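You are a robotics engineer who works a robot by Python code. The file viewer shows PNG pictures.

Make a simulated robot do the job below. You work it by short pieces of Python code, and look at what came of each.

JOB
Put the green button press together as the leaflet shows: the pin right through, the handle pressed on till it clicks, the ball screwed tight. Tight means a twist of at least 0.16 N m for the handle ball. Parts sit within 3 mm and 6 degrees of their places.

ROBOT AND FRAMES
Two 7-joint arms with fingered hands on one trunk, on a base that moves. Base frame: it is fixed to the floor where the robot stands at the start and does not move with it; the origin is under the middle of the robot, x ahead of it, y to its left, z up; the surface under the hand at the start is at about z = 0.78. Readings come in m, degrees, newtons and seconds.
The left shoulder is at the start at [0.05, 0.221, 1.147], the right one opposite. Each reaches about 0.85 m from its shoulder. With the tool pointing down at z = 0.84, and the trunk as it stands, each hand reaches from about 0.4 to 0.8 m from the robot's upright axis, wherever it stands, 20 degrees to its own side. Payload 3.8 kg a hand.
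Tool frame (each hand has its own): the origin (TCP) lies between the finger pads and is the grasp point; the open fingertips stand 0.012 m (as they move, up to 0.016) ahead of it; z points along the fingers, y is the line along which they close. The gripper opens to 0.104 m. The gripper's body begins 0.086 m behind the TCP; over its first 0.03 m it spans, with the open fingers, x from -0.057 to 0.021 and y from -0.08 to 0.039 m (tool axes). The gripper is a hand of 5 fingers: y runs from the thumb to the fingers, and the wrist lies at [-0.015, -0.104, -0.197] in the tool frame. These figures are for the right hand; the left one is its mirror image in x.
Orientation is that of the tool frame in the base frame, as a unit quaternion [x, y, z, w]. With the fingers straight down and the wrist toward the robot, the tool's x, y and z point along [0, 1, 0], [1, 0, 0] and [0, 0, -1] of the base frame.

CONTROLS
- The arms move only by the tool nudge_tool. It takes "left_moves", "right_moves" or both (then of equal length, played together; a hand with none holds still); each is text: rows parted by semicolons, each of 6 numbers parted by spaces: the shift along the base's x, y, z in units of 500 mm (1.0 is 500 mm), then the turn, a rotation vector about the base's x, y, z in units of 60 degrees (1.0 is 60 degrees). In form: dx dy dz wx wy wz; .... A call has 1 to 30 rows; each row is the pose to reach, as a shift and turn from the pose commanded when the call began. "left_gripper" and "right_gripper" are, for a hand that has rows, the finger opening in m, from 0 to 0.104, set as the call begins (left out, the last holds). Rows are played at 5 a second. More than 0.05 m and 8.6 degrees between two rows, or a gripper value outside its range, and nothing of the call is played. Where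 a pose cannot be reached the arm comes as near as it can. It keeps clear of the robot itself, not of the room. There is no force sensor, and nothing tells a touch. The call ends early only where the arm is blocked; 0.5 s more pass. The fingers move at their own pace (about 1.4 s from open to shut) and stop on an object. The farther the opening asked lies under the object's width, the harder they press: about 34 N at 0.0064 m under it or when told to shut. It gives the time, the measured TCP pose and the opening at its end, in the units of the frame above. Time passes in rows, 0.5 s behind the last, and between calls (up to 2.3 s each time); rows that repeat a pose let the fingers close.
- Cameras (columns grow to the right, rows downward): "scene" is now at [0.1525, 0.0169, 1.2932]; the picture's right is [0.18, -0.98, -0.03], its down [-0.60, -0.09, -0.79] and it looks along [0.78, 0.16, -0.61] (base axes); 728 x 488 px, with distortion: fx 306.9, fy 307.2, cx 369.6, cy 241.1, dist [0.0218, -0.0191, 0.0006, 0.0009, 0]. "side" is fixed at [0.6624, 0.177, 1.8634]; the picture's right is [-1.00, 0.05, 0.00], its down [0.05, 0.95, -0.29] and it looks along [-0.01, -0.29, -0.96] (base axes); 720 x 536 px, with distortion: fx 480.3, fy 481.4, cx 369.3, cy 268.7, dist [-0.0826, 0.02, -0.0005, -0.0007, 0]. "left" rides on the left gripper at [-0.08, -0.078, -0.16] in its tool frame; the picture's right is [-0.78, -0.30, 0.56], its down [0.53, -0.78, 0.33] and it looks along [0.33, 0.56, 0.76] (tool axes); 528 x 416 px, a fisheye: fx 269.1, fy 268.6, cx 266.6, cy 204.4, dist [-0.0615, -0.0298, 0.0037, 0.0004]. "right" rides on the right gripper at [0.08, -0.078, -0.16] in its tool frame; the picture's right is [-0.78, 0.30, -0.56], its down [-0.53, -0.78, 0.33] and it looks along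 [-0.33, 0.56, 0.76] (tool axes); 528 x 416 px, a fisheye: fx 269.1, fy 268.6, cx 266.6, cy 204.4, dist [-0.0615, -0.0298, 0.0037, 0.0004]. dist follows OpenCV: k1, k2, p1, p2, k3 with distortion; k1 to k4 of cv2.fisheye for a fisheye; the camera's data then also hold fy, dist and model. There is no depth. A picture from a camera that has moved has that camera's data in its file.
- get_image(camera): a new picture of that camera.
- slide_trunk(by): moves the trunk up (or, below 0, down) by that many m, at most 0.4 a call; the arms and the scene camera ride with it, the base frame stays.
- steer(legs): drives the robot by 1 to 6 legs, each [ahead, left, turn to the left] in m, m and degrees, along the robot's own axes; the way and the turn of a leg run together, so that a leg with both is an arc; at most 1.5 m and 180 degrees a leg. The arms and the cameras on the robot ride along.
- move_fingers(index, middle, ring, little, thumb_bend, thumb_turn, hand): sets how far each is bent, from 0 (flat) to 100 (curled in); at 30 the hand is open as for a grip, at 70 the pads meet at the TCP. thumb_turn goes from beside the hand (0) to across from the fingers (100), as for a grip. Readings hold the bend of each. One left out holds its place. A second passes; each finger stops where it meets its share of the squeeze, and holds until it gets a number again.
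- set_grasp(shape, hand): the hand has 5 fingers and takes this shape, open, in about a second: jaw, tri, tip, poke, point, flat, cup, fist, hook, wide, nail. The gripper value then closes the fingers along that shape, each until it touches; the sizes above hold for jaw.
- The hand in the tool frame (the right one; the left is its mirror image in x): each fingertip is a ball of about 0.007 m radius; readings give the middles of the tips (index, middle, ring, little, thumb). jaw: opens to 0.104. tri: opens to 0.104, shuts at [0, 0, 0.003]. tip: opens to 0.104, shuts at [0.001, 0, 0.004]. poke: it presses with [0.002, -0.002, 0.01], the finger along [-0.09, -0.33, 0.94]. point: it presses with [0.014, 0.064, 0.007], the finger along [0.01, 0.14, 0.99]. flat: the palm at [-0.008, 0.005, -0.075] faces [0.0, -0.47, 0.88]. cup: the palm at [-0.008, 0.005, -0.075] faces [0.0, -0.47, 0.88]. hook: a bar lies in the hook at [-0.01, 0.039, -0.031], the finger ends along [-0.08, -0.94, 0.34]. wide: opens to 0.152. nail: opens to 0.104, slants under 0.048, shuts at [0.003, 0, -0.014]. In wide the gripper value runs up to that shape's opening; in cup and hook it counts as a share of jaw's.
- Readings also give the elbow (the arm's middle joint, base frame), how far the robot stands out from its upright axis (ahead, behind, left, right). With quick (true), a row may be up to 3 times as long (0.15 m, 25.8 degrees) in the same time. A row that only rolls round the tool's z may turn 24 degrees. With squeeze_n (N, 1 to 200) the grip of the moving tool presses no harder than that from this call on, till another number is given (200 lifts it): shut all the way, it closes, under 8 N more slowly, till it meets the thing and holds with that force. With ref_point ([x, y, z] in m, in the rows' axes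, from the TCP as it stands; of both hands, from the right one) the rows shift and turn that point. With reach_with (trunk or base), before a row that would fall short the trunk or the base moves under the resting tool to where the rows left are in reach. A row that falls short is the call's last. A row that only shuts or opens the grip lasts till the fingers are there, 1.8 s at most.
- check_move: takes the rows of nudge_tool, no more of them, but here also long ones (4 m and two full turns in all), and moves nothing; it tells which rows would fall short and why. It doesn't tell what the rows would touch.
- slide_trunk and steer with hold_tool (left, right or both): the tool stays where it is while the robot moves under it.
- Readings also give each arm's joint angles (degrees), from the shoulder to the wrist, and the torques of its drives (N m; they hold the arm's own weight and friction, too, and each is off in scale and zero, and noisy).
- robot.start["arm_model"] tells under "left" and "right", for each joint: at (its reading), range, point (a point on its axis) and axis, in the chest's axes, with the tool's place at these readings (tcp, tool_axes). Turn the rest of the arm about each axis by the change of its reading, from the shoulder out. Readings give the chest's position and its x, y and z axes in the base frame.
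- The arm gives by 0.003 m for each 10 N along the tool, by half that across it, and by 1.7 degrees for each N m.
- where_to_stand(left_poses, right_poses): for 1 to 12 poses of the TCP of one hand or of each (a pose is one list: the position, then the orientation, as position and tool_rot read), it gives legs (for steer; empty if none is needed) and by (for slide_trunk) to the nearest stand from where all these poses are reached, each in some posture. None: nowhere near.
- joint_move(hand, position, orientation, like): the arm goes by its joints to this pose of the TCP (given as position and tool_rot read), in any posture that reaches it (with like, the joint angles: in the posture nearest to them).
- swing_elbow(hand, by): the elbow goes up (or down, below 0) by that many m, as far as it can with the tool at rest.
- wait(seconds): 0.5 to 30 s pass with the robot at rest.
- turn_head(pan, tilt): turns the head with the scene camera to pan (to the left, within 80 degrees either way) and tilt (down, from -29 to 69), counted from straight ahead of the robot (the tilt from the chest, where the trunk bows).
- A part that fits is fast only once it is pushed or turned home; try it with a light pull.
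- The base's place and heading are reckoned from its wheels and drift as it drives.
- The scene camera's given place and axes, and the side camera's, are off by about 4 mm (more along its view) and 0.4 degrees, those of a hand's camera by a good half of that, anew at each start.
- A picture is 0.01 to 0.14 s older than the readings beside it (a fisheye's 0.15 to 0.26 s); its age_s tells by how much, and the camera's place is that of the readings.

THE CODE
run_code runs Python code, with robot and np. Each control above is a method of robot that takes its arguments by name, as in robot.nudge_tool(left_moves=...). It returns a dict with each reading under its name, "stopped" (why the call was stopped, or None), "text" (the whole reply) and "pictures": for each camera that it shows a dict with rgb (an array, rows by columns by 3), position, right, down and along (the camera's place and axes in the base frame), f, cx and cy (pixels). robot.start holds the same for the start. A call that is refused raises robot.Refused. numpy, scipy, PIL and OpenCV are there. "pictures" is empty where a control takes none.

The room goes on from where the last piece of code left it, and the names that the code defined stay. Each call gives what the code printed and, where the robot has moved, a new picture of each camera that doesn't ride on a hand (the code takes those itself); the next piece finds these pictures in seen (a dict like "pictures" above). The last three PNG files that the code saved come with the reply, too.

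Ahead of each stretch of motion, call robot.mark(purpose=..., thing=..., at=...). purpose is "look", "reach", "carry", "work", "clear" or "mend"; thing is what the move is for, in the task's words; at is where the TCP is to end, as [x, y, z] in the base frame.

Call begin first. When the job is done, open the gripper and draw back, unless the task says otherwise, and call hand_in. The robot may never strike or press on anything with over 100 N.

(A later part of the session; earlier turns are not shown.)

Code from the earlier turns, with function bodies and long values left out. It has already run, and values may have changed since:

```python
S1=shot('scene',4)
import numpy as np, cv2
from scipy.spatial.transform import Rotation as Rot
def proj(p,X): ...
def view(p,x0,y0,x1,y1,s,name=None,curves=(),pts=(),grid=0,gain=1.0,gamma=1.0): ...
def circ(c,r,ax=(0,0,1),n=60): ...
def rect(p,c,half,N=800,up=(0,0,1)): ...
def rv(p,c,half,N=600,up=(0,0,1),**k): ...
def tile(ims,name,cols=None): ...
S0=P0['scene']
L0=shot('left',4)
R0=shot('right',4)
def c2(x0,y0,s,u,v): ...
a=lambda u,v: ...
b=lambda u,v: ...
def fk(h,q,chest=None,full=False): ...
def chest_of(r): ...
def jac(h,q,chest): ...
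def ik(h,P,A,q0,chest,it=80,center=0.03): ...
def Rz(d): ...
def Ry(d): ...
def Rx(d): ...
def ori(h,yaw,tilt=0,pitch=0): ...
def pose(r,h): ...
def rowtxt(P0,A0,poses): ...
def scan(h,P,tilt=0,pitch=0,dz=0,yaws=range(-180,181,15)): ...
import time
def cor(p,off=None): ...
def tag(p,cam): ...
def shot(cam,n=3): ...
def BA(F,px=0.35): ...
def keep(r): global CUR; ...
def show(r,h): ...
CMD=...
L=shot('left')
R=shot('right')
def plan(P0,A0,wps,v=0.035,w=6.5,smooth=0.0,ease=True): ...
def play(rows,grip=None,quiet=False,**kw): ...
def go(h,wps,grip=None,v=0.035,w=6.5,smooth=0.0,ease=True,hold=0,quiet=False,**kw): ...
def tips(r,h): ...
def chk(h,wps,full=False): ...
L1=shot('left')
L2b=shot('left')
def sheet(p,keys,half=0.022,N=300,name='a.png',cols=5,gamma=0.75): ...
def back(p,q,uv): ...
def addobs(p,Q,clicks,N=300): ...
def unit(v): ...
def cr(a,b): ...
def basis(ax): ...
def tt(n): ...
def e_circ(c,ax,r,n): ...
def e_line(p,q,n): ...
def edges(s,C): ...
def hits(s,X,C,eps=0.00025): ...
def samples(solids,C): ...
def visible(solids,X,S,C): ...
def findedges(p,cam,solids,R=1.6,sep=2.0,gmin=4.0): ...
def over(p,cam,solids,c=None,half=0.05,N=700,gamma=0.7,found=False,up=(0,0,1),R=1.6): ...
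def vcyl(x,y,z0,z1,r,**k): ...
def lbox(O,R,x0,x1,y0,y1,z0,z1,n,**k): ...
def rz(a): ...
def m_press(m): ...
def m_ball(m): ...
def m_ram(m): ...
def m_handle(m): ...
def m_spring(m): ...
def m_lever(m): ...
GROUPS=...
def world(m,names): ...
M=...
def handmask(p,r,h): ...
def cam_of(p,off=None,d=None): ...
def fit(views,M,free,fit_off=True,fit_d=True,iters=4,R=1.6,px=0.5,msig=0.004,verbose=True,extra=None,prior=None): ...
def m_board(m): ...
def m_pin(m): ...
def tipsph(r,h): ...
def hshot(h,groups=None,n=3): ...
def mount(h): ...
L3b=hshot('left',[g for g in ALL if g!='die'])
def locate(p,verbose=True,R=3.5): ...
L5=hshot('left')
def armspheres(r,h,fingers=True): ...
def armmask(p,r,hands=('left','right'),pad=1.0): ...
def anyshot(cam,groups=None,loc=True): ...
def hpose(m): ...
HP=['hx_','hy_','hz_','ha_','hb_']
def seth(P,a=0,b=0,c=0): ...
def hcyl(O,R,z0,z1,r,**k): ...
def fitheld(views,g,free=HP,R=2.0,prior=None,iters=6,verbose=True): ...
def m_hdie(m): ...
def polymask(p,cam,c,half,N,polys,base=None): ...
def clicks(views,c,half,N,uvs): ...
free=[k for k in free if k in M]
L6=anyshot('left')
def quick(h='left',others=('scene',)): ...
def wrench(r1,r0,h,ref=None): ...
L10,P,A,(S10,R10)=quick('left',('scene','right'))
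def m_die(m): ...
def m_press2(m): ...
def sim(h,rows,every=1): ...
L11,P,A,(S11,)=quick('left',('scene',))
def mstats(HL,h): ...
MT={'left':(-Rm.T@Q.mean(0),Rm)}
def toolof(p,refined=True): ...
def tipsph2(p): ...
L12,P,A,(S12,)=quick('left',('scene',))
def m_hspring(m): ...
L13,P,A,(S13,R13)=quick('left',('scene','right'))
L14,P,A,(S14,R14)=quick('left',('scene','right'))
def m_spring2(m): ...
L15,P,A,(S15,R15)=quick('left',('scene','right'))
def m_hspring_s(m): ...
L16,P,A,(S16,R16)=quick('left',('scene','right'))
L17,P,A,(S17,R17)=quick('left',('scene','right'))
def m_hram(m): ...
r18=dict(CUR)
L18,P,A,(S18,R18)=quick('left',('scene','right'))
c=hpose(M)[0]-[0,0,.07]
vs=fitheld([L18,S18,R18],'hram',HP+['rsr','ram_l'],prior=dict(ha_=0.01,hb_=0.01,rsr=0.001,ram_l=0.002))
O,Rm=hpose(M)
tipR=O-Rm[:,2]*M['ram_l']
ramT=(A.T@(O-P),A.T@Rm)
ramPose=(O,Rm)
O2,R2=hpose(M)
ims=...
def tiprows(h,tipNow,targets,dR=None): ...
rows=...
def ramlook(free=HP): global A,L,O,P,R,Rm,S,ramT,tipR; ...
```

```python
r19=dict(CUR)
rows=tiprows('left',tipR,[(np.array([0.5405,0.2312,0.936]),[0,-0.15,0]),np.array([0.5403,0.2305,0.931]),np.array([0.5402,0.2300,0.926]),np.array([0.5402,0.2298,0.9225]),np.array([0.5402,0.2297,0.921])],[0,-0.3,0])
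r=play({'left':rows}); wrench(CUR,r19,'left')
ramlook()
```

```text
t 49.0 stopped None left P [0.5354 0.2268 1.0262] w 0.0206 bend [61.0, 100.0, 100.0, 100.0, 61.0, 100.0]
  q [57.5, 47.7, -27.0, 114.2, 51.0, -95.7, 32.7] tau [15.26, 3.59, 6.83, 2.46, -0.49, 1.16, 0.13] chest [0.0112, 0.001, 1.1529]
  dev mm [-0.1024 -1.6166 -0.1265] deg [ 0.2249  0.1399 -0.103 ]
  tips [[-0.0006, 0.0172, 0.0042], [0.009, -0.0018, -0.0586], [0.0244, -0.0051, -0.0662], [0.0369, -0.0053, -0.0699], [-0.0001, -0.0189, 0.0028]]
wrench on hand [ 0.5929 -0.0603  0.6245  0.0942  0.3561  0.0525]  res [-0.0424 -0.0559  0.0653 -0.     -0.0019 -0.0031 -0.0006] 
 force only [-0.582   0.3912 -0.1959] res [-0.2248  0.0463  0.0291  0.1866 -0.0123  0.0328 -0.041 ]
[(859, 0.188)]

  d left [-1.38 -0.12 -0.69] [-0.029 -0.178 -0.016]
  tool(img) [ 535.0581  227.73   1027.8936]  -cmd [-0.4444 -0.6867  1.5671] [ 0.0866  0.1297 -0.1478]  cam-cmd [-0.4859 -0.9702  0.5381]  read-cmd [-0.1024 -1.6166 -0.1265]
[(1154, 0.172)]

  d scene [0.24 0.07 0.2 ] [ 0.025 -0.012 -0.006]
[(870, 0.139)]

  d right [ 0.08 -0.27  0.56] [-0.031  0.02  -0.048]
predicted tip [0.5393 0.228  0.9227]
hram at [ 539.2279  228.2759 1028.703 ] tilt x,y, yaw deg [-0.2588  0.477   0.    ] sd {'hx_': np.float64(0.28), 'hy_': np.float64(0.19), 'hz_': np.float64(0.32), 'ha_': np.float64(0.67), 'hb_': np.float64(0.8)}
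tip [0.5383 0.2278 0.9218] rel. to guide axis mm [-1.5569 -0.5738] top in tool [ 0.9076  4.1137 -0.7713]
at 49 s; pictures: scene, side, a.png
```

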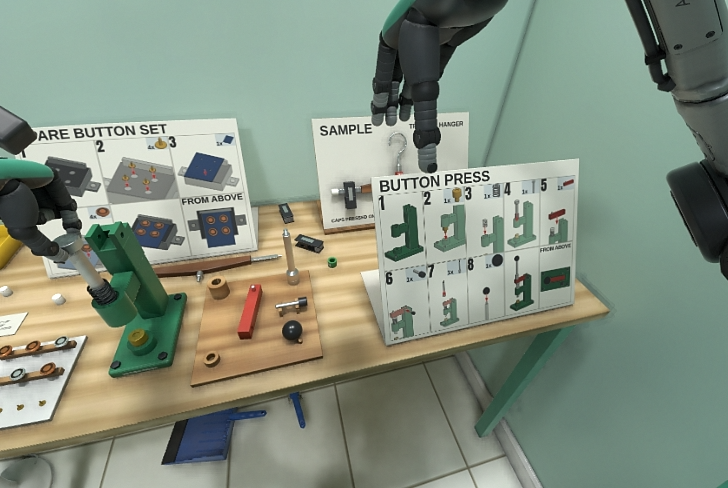

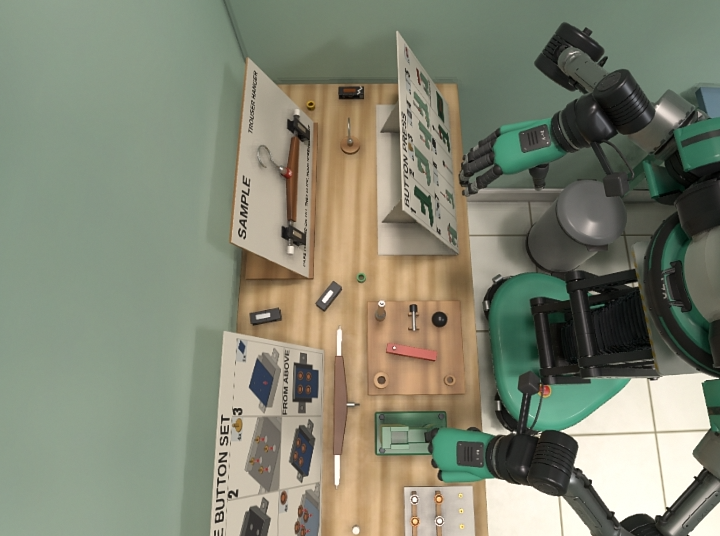

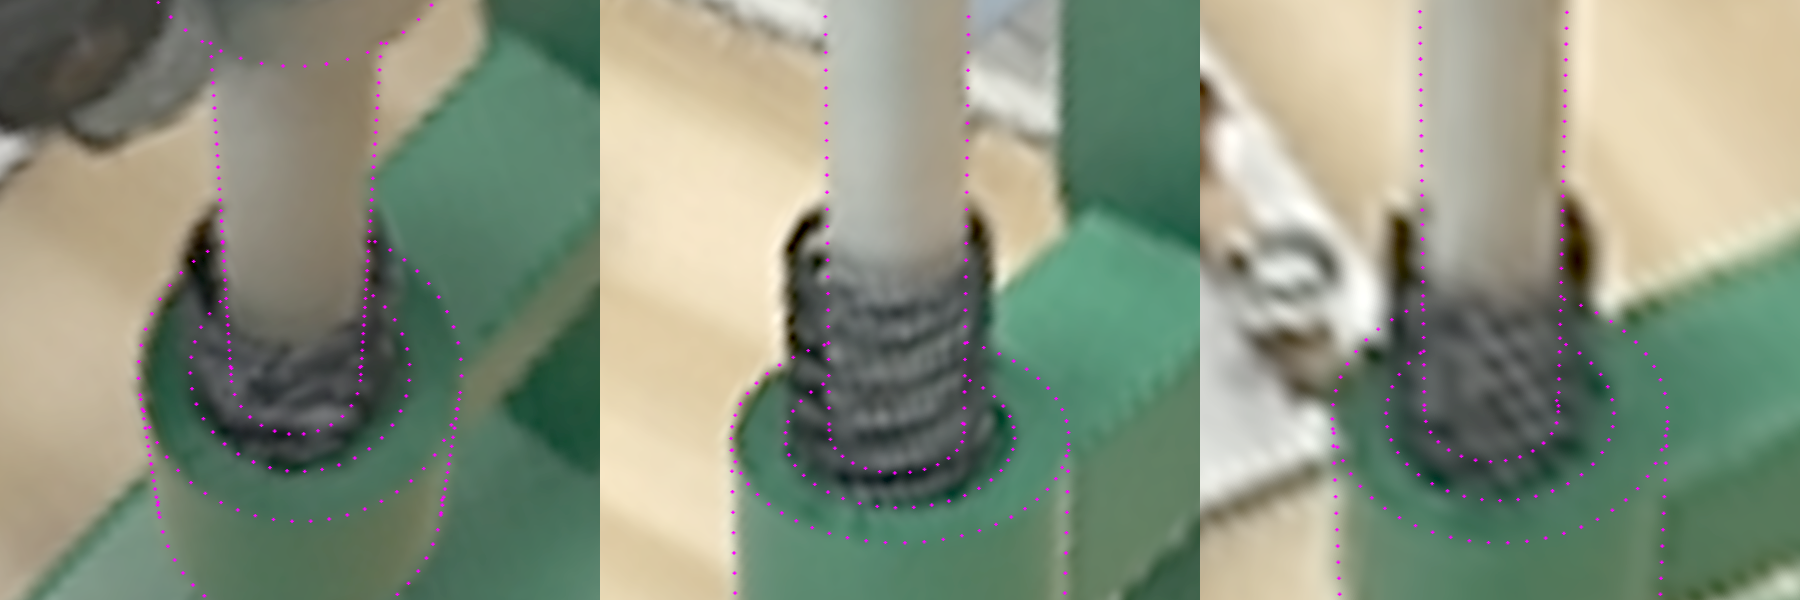

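```python
r20=dict(CUR); P0_,A0_=CMD['left']; d=np.array([0.0011,0.0005,0])
r=play({'left':[(P0_+d+[0,0,-z],A0_) for z in(0.002,0.005,0.008,0.0105)]}); wrench(CUR,r20,'left')
ramlook()
```

```text
t 50.2 stopped None left P [0.5363 0.2285 1.0147] w 0.0206 bend [61.0, 100.0, 100.0, 100.0, 61.0, 100.0]
  q [55.8, 48.2, -27.0, 114.4, 50.5, -94.2, 32.5] tau [14.92, 4.07, 7.06, 2.55, -0.43, 1.12, 0.14] chest [0.0113, 0.0011, 1.1529]
  dev mm [-0.3024 -0.4166 -1.1265] deg [ 0.3023  0.0555 -0.1019]
  tips [[-0.0006, 0.0172, 0.0042], [0.009, -0.0018, -0.0586], [0.0244, -0.0051, -0.0662], [0.0369, -0.0053, -0.0699], [-0.0001, -0.0189, 0.0028]]
wrench on hand [ 2.5625 -1.9993  1.1323  0.4454  0.5518  0.1534]  res [-0.0065 -0.0085  0.01   -0.     -0.0003 -0.0005 -0.0001] 
 force only [ 0.4832 -0.1203 -0.0504] res [-0.301   0.4234  0.2393  0.0394  0.0205  0.0429  0.018 ]
[(856, 0.19)]

  d left [-0.77 -0.97 -0.78] [-0.04  -0.267 -0.091]
  tool(img) [ 536.1173  228.8772 1016.7604]  -cmd [-0.4851 -0.0394  0.9339] [ 0.0791  0.0976 -0.1759]  cam-cmd [-0.7962  0.8747  0.0077]  read-cmd [-0.3024 -0.4166 -1.1265]
[(1139, 0.177)]

  d scene [0.2  0.09 0.16] [ 0.021 -0.015 -0.006]
[(876, 0.142)]

  d right [ 0.01 -0.17  0.61] [-0.037  0.02  -0.051]
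predicted tip [0.5404 0.2291 0.9116]
hram at [ 540.0911  229.3417 1017.9965] tilt x,y, yaw deg [-0.4959  0.5243  0.    ] sd {'hx_': np.float64(0.32), 'hy_': np.float64(0.19), 'hz_': np.float64(0.33), 'ha_': np.float64(0.76), 'hb_': np.float64(0.86)}
tip [0.5391 0.2284 0.9111] rel. to guide axis mm [-0.7821  0.0496] top in tool [ 0.8051  3.9311 -1.1968]
at 50 s; pictures: scene, side, a.png
```

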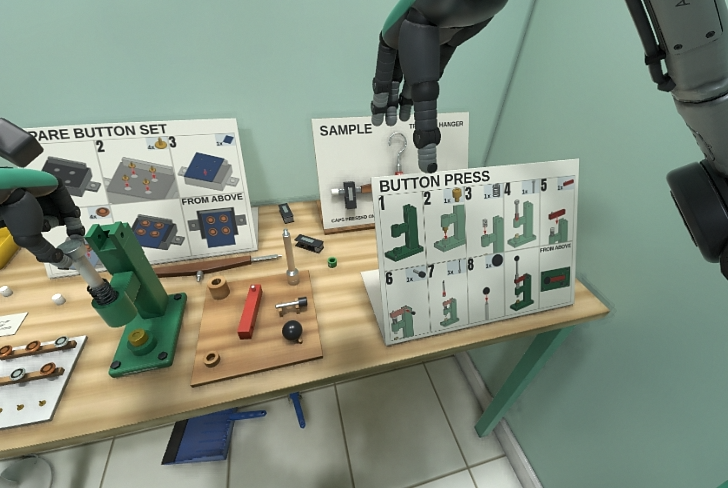

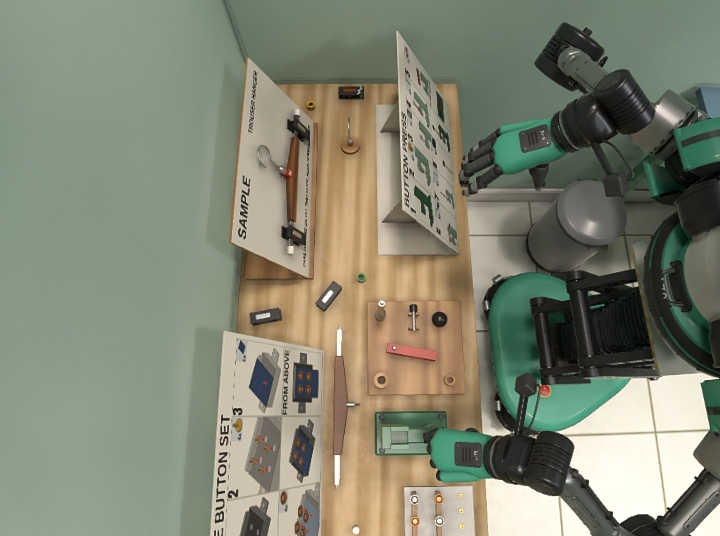

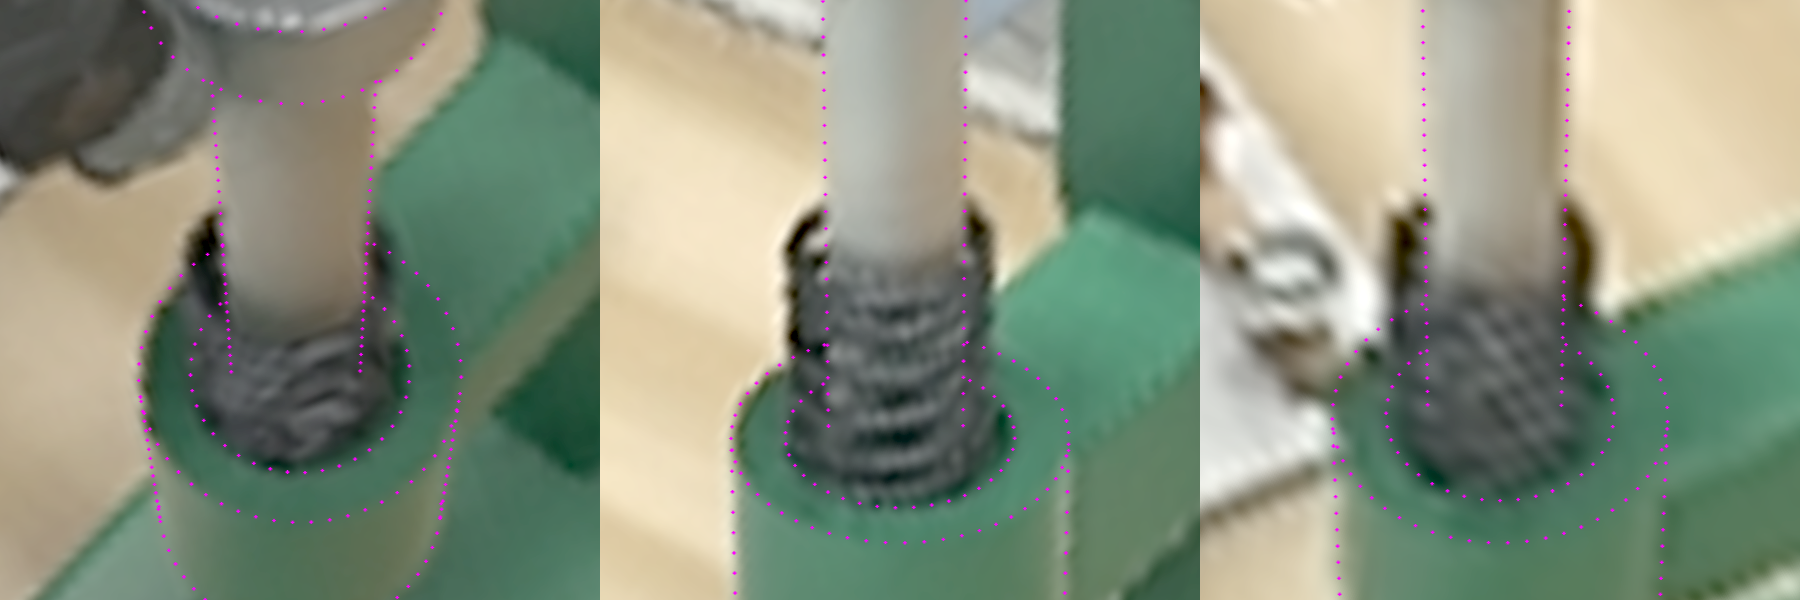

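```python
r21=dict(CUR); P0_,A0_=CMD['left']; d=np.array([-0.0001,-0.0006,0]); A1=Rot.from_rotvec(np.radians([0.3,-0.2,0])).as_matrix()@A0_
r=play({'left':[(P0_+d+[0,0,-z],A1) for z in(0.005,0.013,0.023,0.033,0.043,0.051,0.056,0.0585)]}); wrench(CUR,r21,'left')
ramlook(['hx_','hy_','hz_'])
```

```text
t 52.2 stopped None left P [0.5367 0.2273 0.9589] w 0.0195 bend [61.0, 100.0, 100.0, 100.0, 62.0, 100.0]
  q [47.5, 49.8, -28.0, 115.6, 46.4, -86.7, 33.3] tau [12.75, 3.69, 5.19, 1.96, -0.16, 0.43, 0.05] chest [0.0108, 0.0008, 1.153]
  dev mm [ 0.1976 -1.0166  1.5735] deg [ 0.0025  0.2557 -0.1012]
  tips [[-0.0009, 0.0176, 0.0041], [0.009, -0.0018, -0.0586], [0.0244, -0.0051, -0.0662], [0.0369, -0.0053, -0.0699], [0.0007, -0.0197, 0.0029]]
wrench on hand [-0.3387  1.6398  3.6637 -0.4568 -0.3888 -0.1745]  res [-0.0667 -0.0809  0.0989 -0.     -0.0023 -0.0043 -0.001 ] 
 force only [ 1.2872 -0.3222  4.2504] res [ 0.1348 -0.5104 -0.1776  0.0791 -0.0391 -0.0443 -0.027 ]
[(829, 0.198)]

  d left [-0.63  1.   -0.06] [-0.029 -0.224 -0.012]
  tool(img) [536.1294 227.9824 959.2596]  -cmd [-0.373  -0.3342  1.9331] [-0.2689  0.2498 -0.1924]  cam-cmd [ 0.3512 -0.7742  2.2757]  read-cmd [ 0.1976 -1.0166  1.5735]
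[(1021, 0.167)]

  d scene [0.23 0.11 0.01] [ 0.01  -0.027 -0.001]
[(867, 0.137)]

  d right [ 0.09 -0.16  0.4 ] [-0.042  0.021 -0.052]
predicted tip [0.5405 0.2281 0.8541]
hram at [539.2489 228.3371 961.0292] tilt x,y, yaw deg [-0.0086 -0.3105  0.    ] sd {'hx_': np.float64(0.57), 'hy_': np.float64(0.61), 'hz_': np.float64(0.67)}
tip [0.5398 0.2283 0.8541] rel. to guide axis mm [-0.0664 -0.0458] top in tool [ 0.6111  3.0986 -1.7361]
at 52 s; pictures: scene, side, a.png
```

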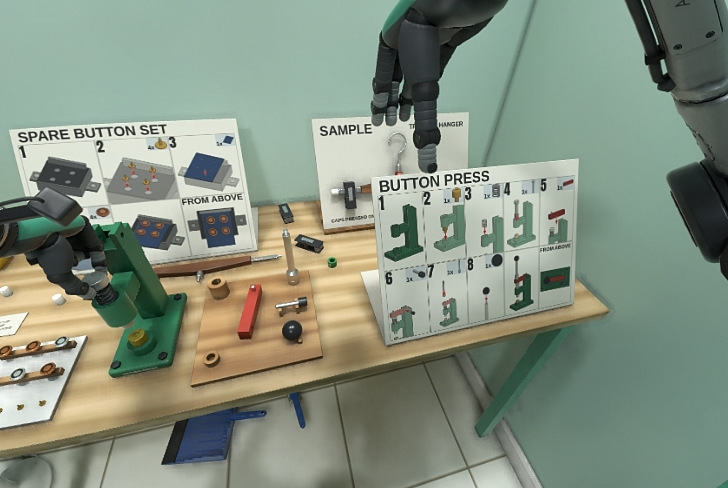

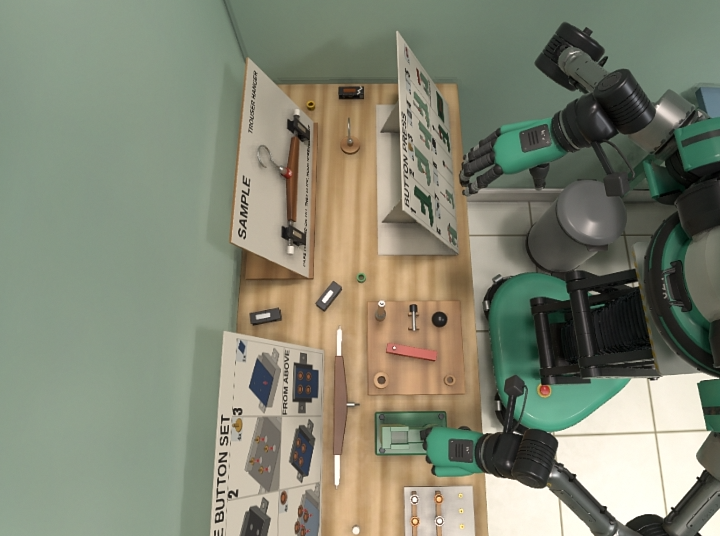

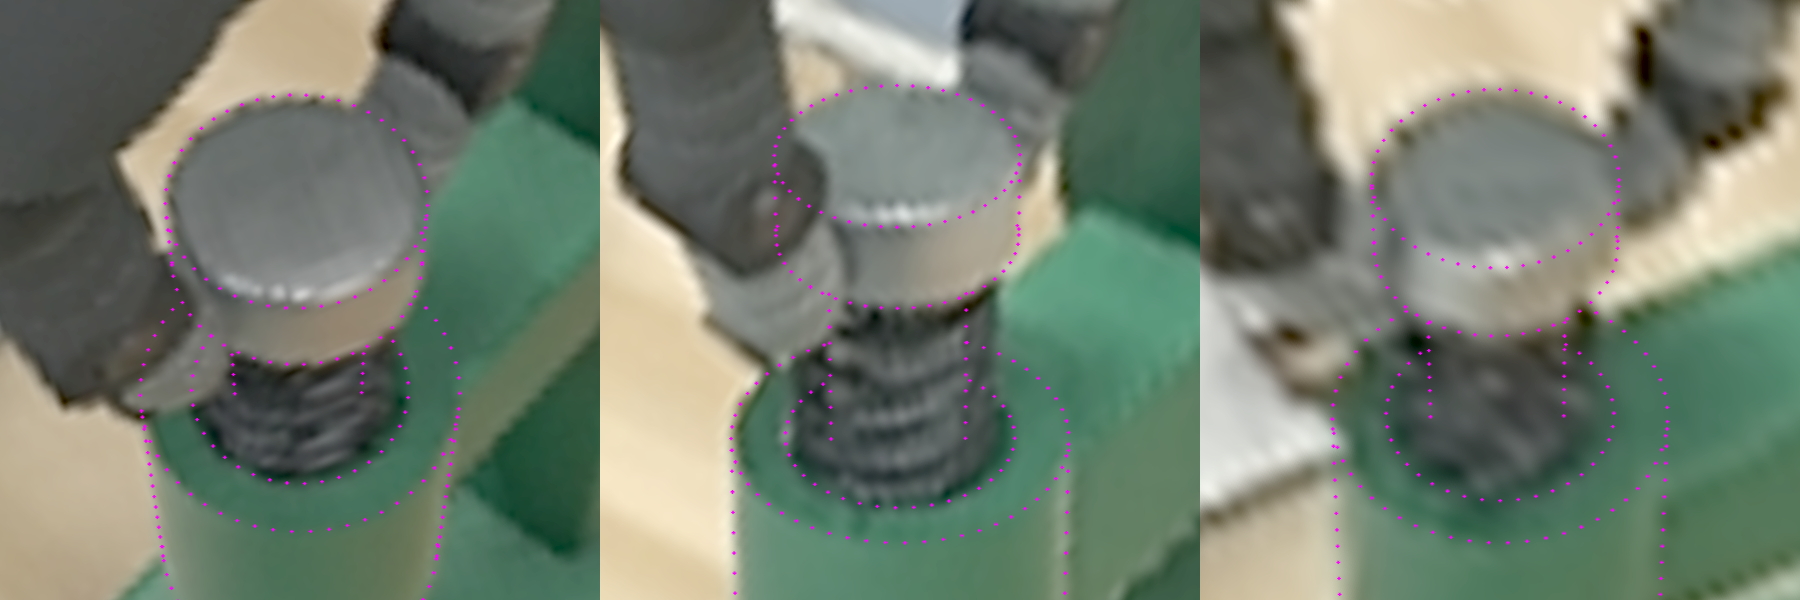

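```python
L21,S21,R21=L,S,R
def m_lever(m):
    O=np.array([m['lx'],m['ly'],0]); R=rz(m['lyaw']*10); c=O+R@np.array([m['lsx'],0,0])
    return [lbox(O,R,-m['ll'],m['ll'],-m['lw'],m['lw'],m['lz0'],m['lz'],(50,10,8)),vcyl(c[0],c[1],m['lz'],m['lsz'],m['lsr'],n=14,m=3,use=''if False else 's'),
      dict(k='ring',c=O+R@np.array([m['lhx'],-m['lw'],m['lhz']]),ax=R[:,1],r=m['lhr'],n=24)]
GROUPS['lever']=m_lever; M.update(lz0=M['zd'],lhx=-0.0425,lhz=0.796,lhr=0.004,lsr=0.004)
hc=np.array([M['lx'],M['ly'],0])+rz(M['lyaw']*10)@np.array([M['lhx'],-0.01,M['lhz']])
LV=[L10,L11,L12,L15,L16,L17,L18]
tile([over(dict(p,mask=None),cam_of(p),m_lever(M),hc,0.025,450,gamma=0.5) for p in LV+[R0]],'a.png',4)
fc=np.array([M['px'],M['py'],0])+rz(M['pyaw']*10)@np.array([0.076,0,0.973])
tile([over(dict(p,mask=None),cam_of(p),m_press(M),fc,0.035,450,gamma=0.5) for p in [L2b,L5,L6,L13,L14,L18,L21,L10]],'b.png',4)
```

```text
at 52 s; pictures: a.png, b.png
```

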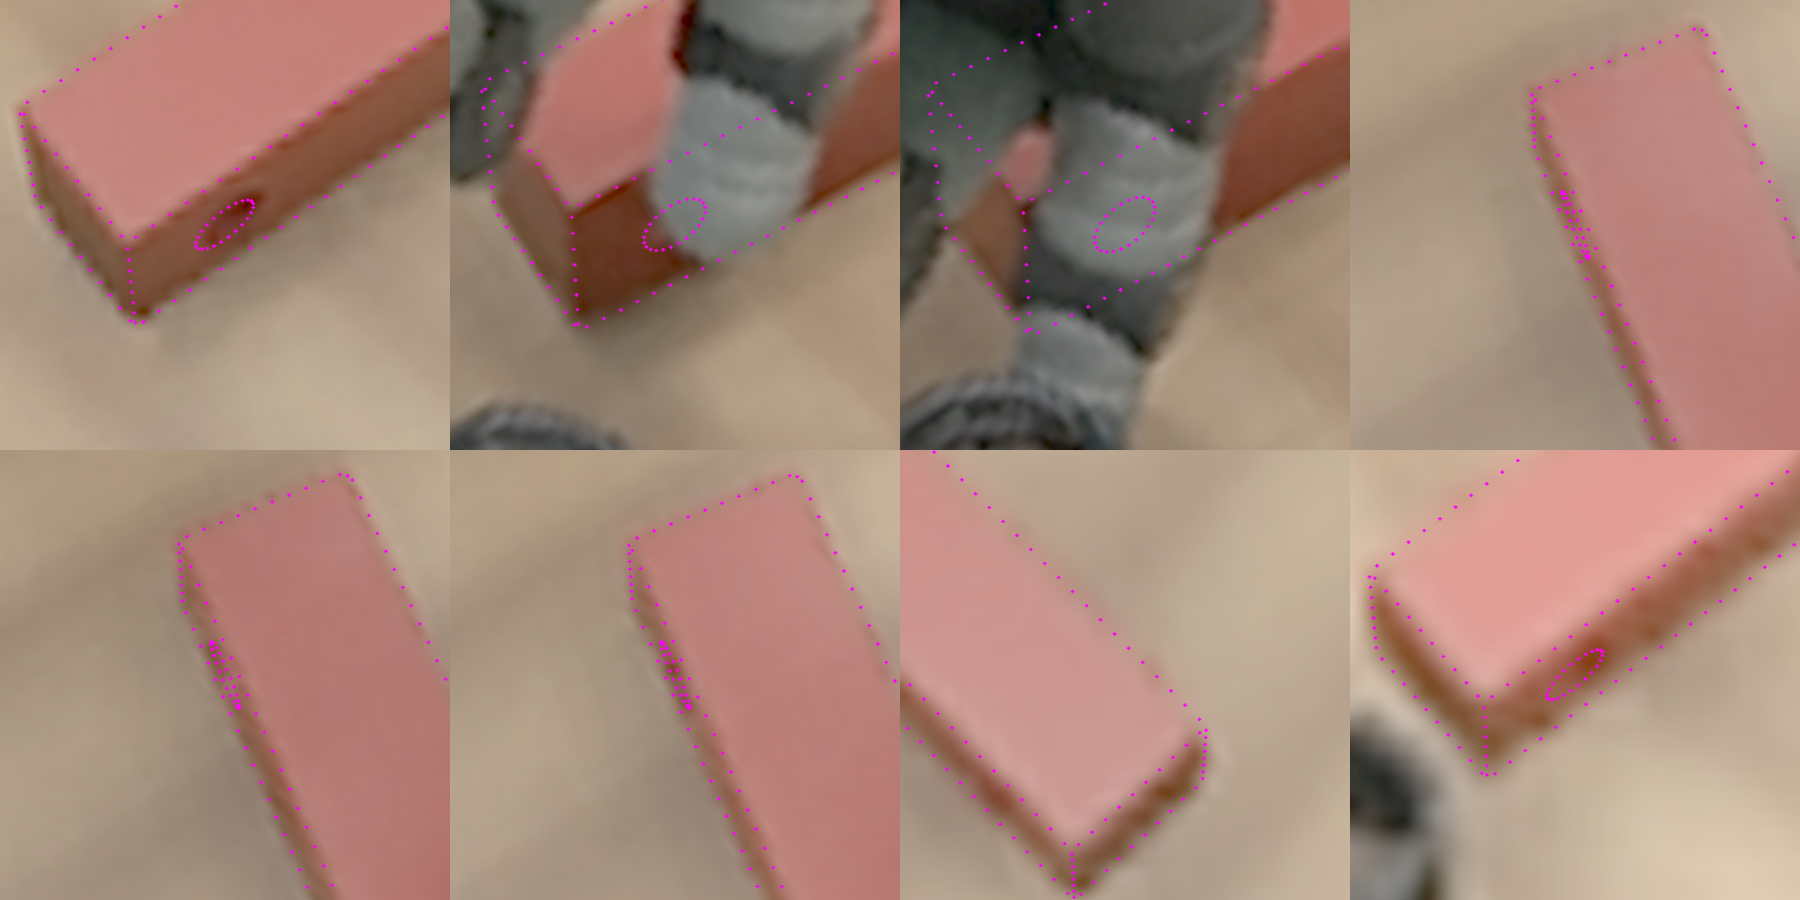

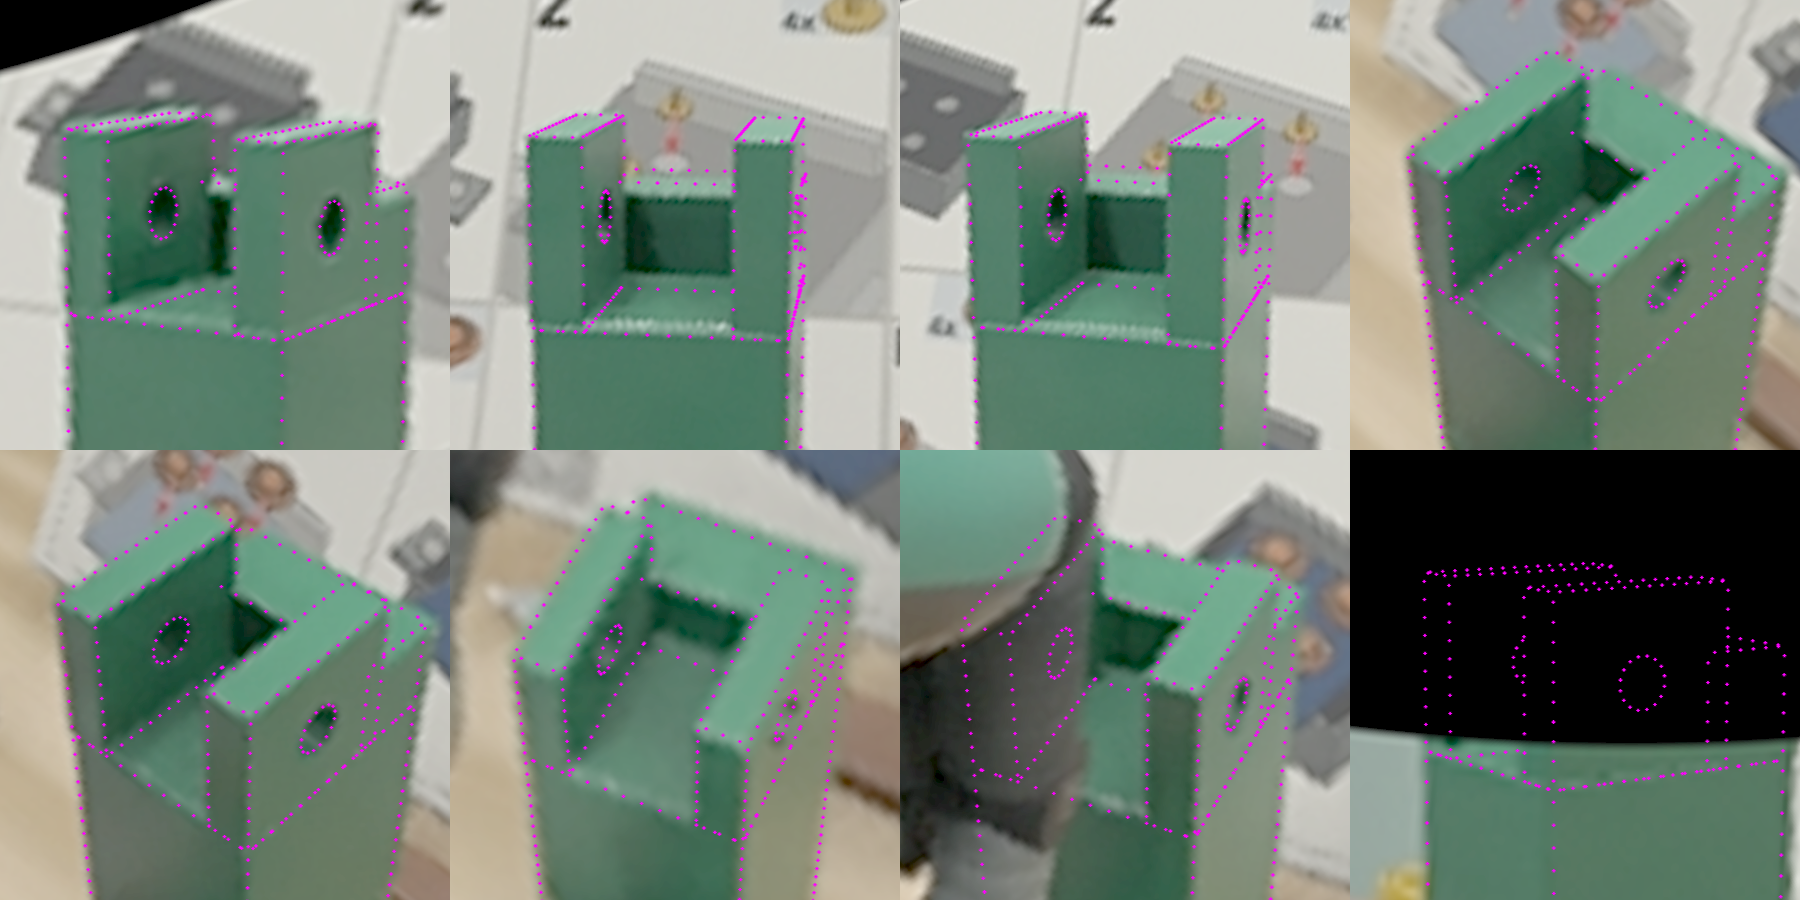

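```python
M.update(zf=0.9615,zw=0.9745,wx0=0.089,ex1=0.090,lhx=-0.042,lhz=0.7965)
for p in(L13,L14,L18,L21,L):
    cam=cam_of(p); P,A=toolof(p); m=p['mask'].astype(np.uint8)
    U=proj(cam,np.r_[circ(P+[0,0,0.004],0.018),circ([M['px'],M['py'],0.915],0.014)]); cv2.fillConvexPoly(m,cv2.convexHull(np.round(U).astype(np.int32)),1); p['mask']=m>0
VIEWS=[S0,S1,L0,R0,L1,L2b,L3b,L5,L6,L10,L11,L13,L14,L15,L18,L21]
for p in(L10,L11): p['groups']=['press2','board','ball','ram','handle','lever','pin']
for p in(L13,L14): p['groups']=['press2','board','ball','ram','handle','lever','pin']
for p in(L15,): p['groups']=['press2','board','ball','ram','handle','lever','pin']
fr=[k for k in free if k not in('lsr','qy','ql','qh','rsr')]+['lz0','lhx','lhz','lhr']
t=time.time(); fit(VIEWS,M,fr,iters=5,R=1.6); print(time.time()-t)
fc=np.array([M['px'],M['py'],0])+rz(M['pyaw']*10)@np.array([0.076,0,0.973])
tile([over(dict(p,mask=None),cam_of(p),m_press(M),fc,0.03,500,gamma=0.5) for p in [L2b,L5,L6,L13,L18]]+[over(dict(L10,mask=None),cam_of(L10),m_lever(M),hc,0.02,500,gamma=0.5)],'b.png',3)
```

```text
[(1110, 0.13), (1232, 0.158), (796, 0.178), (935, 0.121), (846, 0.183), (1097, 0.206), (1039, 0.221), (933, 0.142), (956, 0.159), (1047, 0.161), (677, 0.178), (875, 0.212), (881, 0.238), (735, 0.201), (688, 0.165), (787, 0.167)]
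zt=778.17(0.46) px=538.89(0.27) py=227.85(0.26) pyaw=-4.38(0.14) pl0=-40.01(0.10) pl1=113.22(0.21) plw=44.34(0.07) zp=792.57(0.44) za=810.79(0.44) ra=18.52(0.07) rh=6.24(0.15) zgb=876.13(0.41) zg=920.23(0.39) rg=20.00(0.03) rc=13.64(0.05) zc=916.20(0.40) rb=8.18(0.05) bw=13.62(0.05) zb0=883.27(0.42) zb1=912.64(0.40) cx0=59.34(0.09) cx1=101.96(0.16) cw=18.83(0.03) zf=961.85(0.40) ex1=90.65(0.18) sw=10.79(0.04) ze=988.64(0.39) wx0=89.80(0.20) zw=975.36(0.41) hx=74.96(0.18) hz=974.27(0.41) hr=4.26(0.10) bx0=-28.20(0.12) bx1=100.22(0.21) by=33.89(0.10) zbo=797.89(0.45) rbo=6.17(0.06) zd=784.87(0.45) rx=634.40(0.32) ry=113.19(0.21) rhz=819.86(0.44) rhr=16.96(0.05) ix=483.35(0.31) iy=119.67(0.20) ihr=11.75(0.07) iz=813.47(4.00) ir=11.28(4.00) ax=495.08(0.40) ay=-15.61(0.13) az=800.90(0.46) ar=17.57(0.04) rx2=634.53(0.31) ry2=113.08(0.21) rz0=881.51(0.41) rz1=892.98(0.40) rr=13.74(0.05) nx=628.17(0.43) ny=-33.01(0.15) nr0=12.50(0.09) nz1=915.10(0.42) nr1=6.97(0.03) nz2=926.60(0.45) nr2=3.91(0.10) sx=478.37(0.57) sy=31.14(0.41) sz=815.31(1.22) sr=11.37(0.31) lx=564.16(0.34) ly=54.32(0.12) lyaw=-22.54(0.15) ll=55.11(0.08) lw=9.97(0.03) lz=809.01(0.43) lsx=39.50(0.30) lsz=819.14(4.00) qx=553.16(0.43) qz=803.09(0.48) qyaw=-6.43(0.84) qp=-0.55(1.02) qr=8.68(0.08) lz0=785.32(0.45) lhx=-41.12(0.61) lhz=797.67(0.98) lhr=4.09(0.55)
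left [-0.3363 -0.3352 -0.0377] [ 0.0918 -0.2364 -0.3145]
right [0.2253 0.4968 0.1117] [ 0.0591  0.1327 -0.1898]
scene [0.2006 0.4909 5.4188] [ 0.2087 -0.1395  0.009 ]
  d scene [-0.05 -0.21  0.17] [-0.023 -0.007 -0.009]
  d scene [ 0.06  0.22 -0.05] [0.027 0.004 0.009]
  d left [ 0.22 -0.31  0.56] [-0.015 -0.099  0.046]
  d right [0.1  0.23 0.05] [ 0.015  0.033 -0.047]
  d left [ 0.05  0.05 -1.05] [ 0.036  0.099 -0.078]
  d left [ 0.15 -0.94 -0.58] [-0.124  0.198 -0.161]
  d left [-2.09  1.48 -1.34] [0.097 0.081 0.053]
  d left [-2.38  2.06  0.28] [0.035 0.054 0.055]
  d left [ 0.31 -0.58  1.47] [ 0.003  0.025 -0.073]
  d left [2.26 1.   0.36] [-0.015  0.149  0.047]
  d left [ 0.34 -0.25 -0.61] [ 0.188 -0.151  0.108]
  d left [ 1.38 -0.49  0.91] [-0.02  -0.136  0.025]
  d left [ 0.64 -1.19  0.74] [-0.033 -0.072 -0.12 ]
  d left [ 0.61 -1.7   0.25] [-0.108  0.063  0.036]
  d left [-0.91 -0.78 -0.42] [ 0.028 -0.14   0.005]
  d left [-0.72  1.5  -0.59] [-0.05  -0.129 -0.022]
14.708996295928955
at 52 s; pictures: b.png
```

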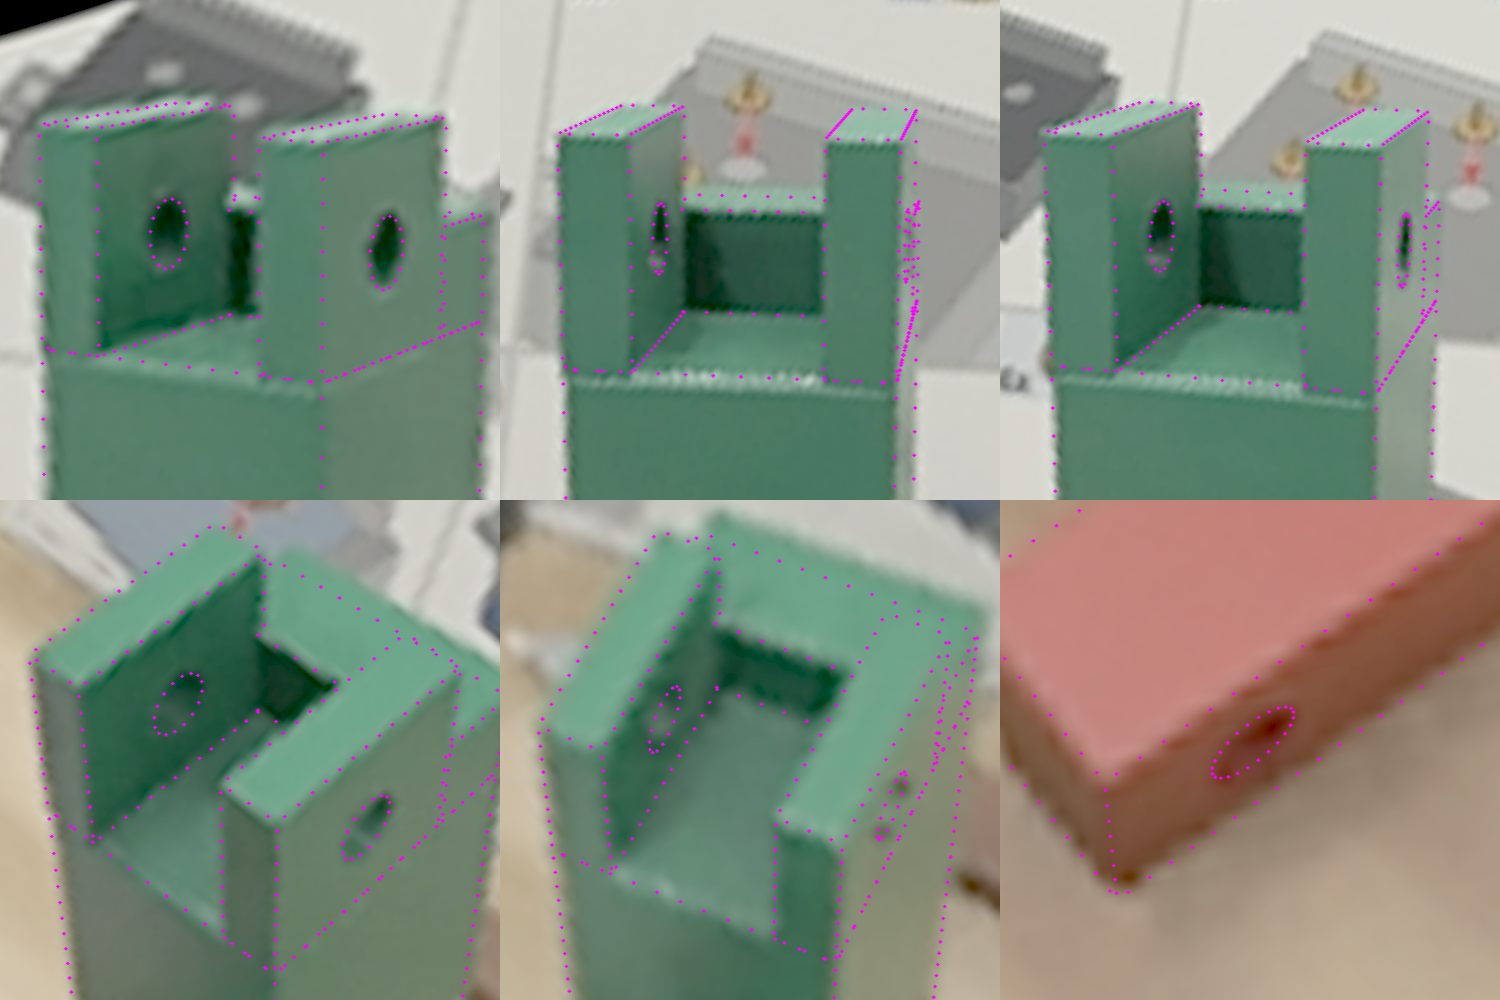

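```python
for p in(S0,S1,L0,R0,L1,L2b,L3b,L5,L6): p['groups']=[g for g in p['groups'] if g not in('die','spring')]
M['sr']=0.012
T,Rm_,Q=mstats([L0,L1,L2b,L3b,L5,L6,L10,L11,L13,L14,L15,L18,L21],'left'); print(MT['left'][0]*1000); MT['left']=(-Rm_.T@Q.mean(0),Rm_); print(MT['left'][0]*1000,Q.std(0)*1000)
lyaw=np.degrees(M['lyaw']*10); pyaw=np.degrees(M['pyaw']*10); print(lyaw,pyaw)
ldir=Rz(lyaw)@[1,0,0]; pdir=Rz(pyaw)@[1,0,0]; pside=Rz(pyaw)@[0,1,0]; gd=np.array([M['px'],M['py'],0])
TL=10
Al=ori('left',lyaw+90,TL); Al2=ori('left',pyaw-90,TL)
levC=np.array([M['lx'],M['ly'],0.7995])+ldir*0.002     # point of the lever between the three tips
gT=np.array([0.0015,0.002,0.005])
Pl=levC-Al@gT
levD=gd+pdir*(M['hx']+M['lhx']-0.002)+[0,0,M['zf']+0.7995-M['lz0']]
Pl2=levD-Al2@gT; print(Pl,Pl2)
P0_,A0_=CMD['left']
w_a=[(P0_+[0,0,0.035],A0_),(np.array([0.53,0.19,1.02]),ori('left',5,0))]
w_b=[(np.array([0.55,0.085,0.93]),ori('left',60,8)),(Pl+[0,0,0.06],Al),(Pl+[0,0,0.035],Al)]
w_c=[(Pl,Al),(Pl+[0,0,0.05],Al),(np.array([0.54,0.11,0.97]),ori('left',35,TL)),(np.array([0.545,0.17,1.035]),ori('left',-30,TL)),(Pl2+[0,0,0.05],Al2),(Pl2,Al2)]
chk('left',w_a+w_b+w_c); sim('left',plan(P0_,A0_,w_a+w_b+w_c,v=0.03,w=7),3)
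```

```text
[ -80.8179  -78.0959 -159.851 ]
[ -80.8522  -78.3887 -160.5351] [1.1778 0.8675 1.0653]
-12.913923400351909 -2.5096547851725837
[0.5663 0.0518 0.8047] [0.5702 0.2285 0.9812]
every row is in reach
[0.5365 0.2283 0.9721] [ 49.  50. -28. 115.  47. -88.  33.] 0.0 [0.201 0.435 1.015]
[0.5318 0.1808 1.0121] [  62.   40.  -37.  116.   38. -105.   52.] 0.0 [0.254 0.395 1.027]
[0.5392 0.1416 0.9786] [  63.   31.  -46.  112.   25. -113.   74.] 0.0 [0.276 0.353 1.013]
[0.5467 0.1025 0.945 ] [  77.   27.  -68.  102.   34. -115.  108.] 0.0 [0.308 0.331 1.06 ]
[0.5606 0.0633 0.8872] [  80.   15.  -78.   84.   38. -115.  132.] 0.0 [0.327 0.269 1.063]
[0.5663 0.0518 0.8075] [  74.    9.  -82.   72.   35. -108.  139.] 0.0 [0.32  0.237 1.033]
[0.5602 0.0652 0.8813] [  80.   17.  -80.   87.   39. -112.  131.] 0.0 [0.325 0.281 1.064]
[0.5473 0.0939 0.938 ] [  86.   32.  -79.  105.   43. -105.  114.] 0.0 [0.308 0.351 1.096]
[0.5407 0.1183 0.979 ] [ 89.  44. -76. 114.  49. -92.  93.] 0.0 [0.277 0.406 1.118]
[0.5423 0.1375 0.9998] [ 89.  53. -73. 114.  59. -78.  69.] 0.0 [0.246 0.439 1.126]
[0.5439 0.1566 1.0205] [ 90.  58. -69. 108.  76. -69.  38.] 0.0 [0.228 0.455 1.132]
[0.5475 0.1758 1.0346] [ 89.  57. -66.  98.  94. -69.   6.] 0.0 [0.23  0.453 1.131]
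[0.5558 0.1952 1.0334] [ 89.  52. -63.  83. 106. -79. -23.] 0.0 [0.251 0.435 1.127]
[0.5642 0.2145 1.0321] [ 91.  43. -63.  65. 111. -93. -49.] 0.0 [0.282 0.401 1.132]
[0.5702 0.2285 1.0064] [  92.   36.  -65.   51.  111. -102.  -68.] 0.0 [0.303 0.37  1.133]
[0.5702 0.2285 0.9812] [  90.   36.  -66.   51.  111. -100.  -70.] 0.0 [0.301 0.372 1.122]
at 52 s; pictures: scene, side
```

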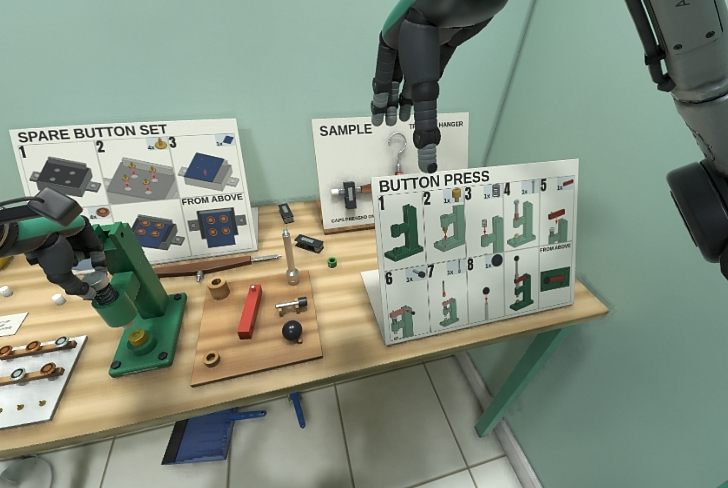

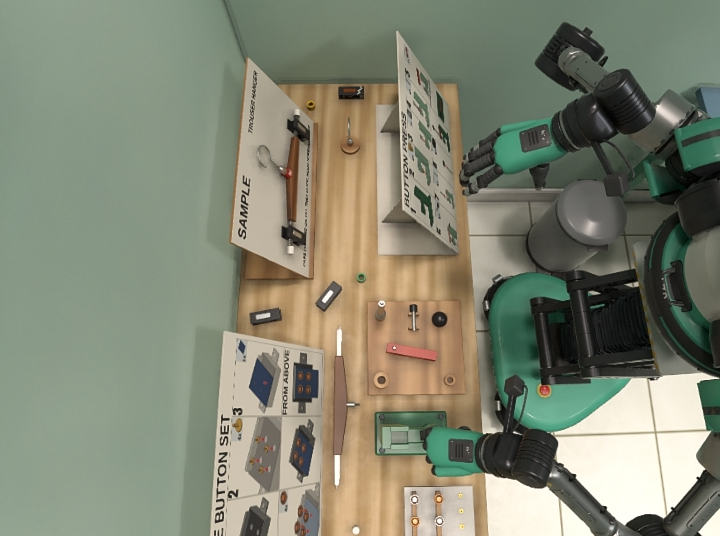

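```python
robot.mark(purpose="clear", thing="ram", at=[0.525,0.14,0.995])
r=play({'left':[CMD['left']]},{'left':0.04},quiet=True); print(r['left_gripper_width'],r['time_s'])
r=go('left',[(P0_+[-0.002,0,0.04],A0_),(np.array([0.525,0.14,0.995]),ori('left',8,2))],v=0.025,smooth=0.5,quiet=True)
robot.mark(purpose="reach", thing="lever", at=[float(x) for x in Pl])
r=keep(robot.set_grasp(shape='tri',hand='left')); show(r,'left')
def m_ram2(m): return [vcyl(m['r2x'],m['r2y'],m['r2z']-m['ram_h'],m['r2z'],m['rr'],n=44,m=4),vcyl(m['r2x'],m['r2y'],m['r2z']-m['ram_l'],m['zgb'],m['rsr'],n=20,m=8,use='as'),vcyl(m['px'],m['py'],m['zg'],m['r2z']-m['ram_h'],0.012,use='s',m=6)]
GROUPS['ram2']=m_ram2; M.update(r2x=M['px'],r2y=M['py'],r2z=0.961,ix2=M['ix2']-0.001,iy2=M['iy2']-0.0005,iz2=M['iz2']+0.0006)
STATIC=['press2','die','board','ball','handle','lever','pin','ram2']
L22,P,A,(S22,R22)=quick('left',('scene','right'))
fit([dict(p,groups=['ram2']) for p in(L22,S22,R22)],M,['r2x','r2y','r2z'],fit_off=False,fit_d=False)
tile([over(dict(p,mask=None),cam_of(p),world(M,['ram2','press2','die']),[M['px'],M['py'],0.90],0.085,650,gamma=0.6) for p in(L22,S22,R22)],'a.png',3)
```

```text
0.0402 53.7
t 56.7 stopped None left P [0.525  0.1386 0.9976] w 0.0957 bend [33.0, 32.0, 95.0, 96.0, 35.0, 98.0]
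  q [60.3, 34.8, -39.1, 116.5, 35.1, -105.4, 54.3] tau [15.26, 1.87, 5.74, 2.39, -0.52, 0.62, 0.1] chest [0.0113, 0.0006, 1.1528]
  dev mm [ 0.  -1.4  2.6] deg [ 0.2993 -0.0838 -0.0461]
  tips [[-0.0074, 0.0532, 0.004], [0.0092, 0.0557, 0.0039], [0.0249, -0.007, -0.0547], [0.0369, -0.0079, -0.0627], [0.0, -0.0593, 0.0019]]
[(607, 0.184)]

  d left [ 1.94 -0.05 -0.3 ] [ 0.016 -0.082  0.075]
  tool(img) [524.9474 137.8139 995.1966]  -cmd [-0.0526 -2.1861  0.1966] [ 0.1399 -0.0937 -0.0396]  cam-cmd [ 0.5198 -0.1946  1.1637]  read-cmd [ 0.  -1.4  2.6]
[(842, 0.152)]

  d scene [ 0.52 -0.06 -0.3 ] [0.034 0.003 0.006]
[(589, 0.111)]

  d right [ 0.12 -0.36 -0.04] [-0.008  0.002 -0.033]
[(4, 0.193), (6, 0.103), (6, 0.452)]
r2x=540.72(1.63) r2y=229.09(1.10) r2z=959.88(1.91)
at 59 s; pictures: scene, side, a.png
```

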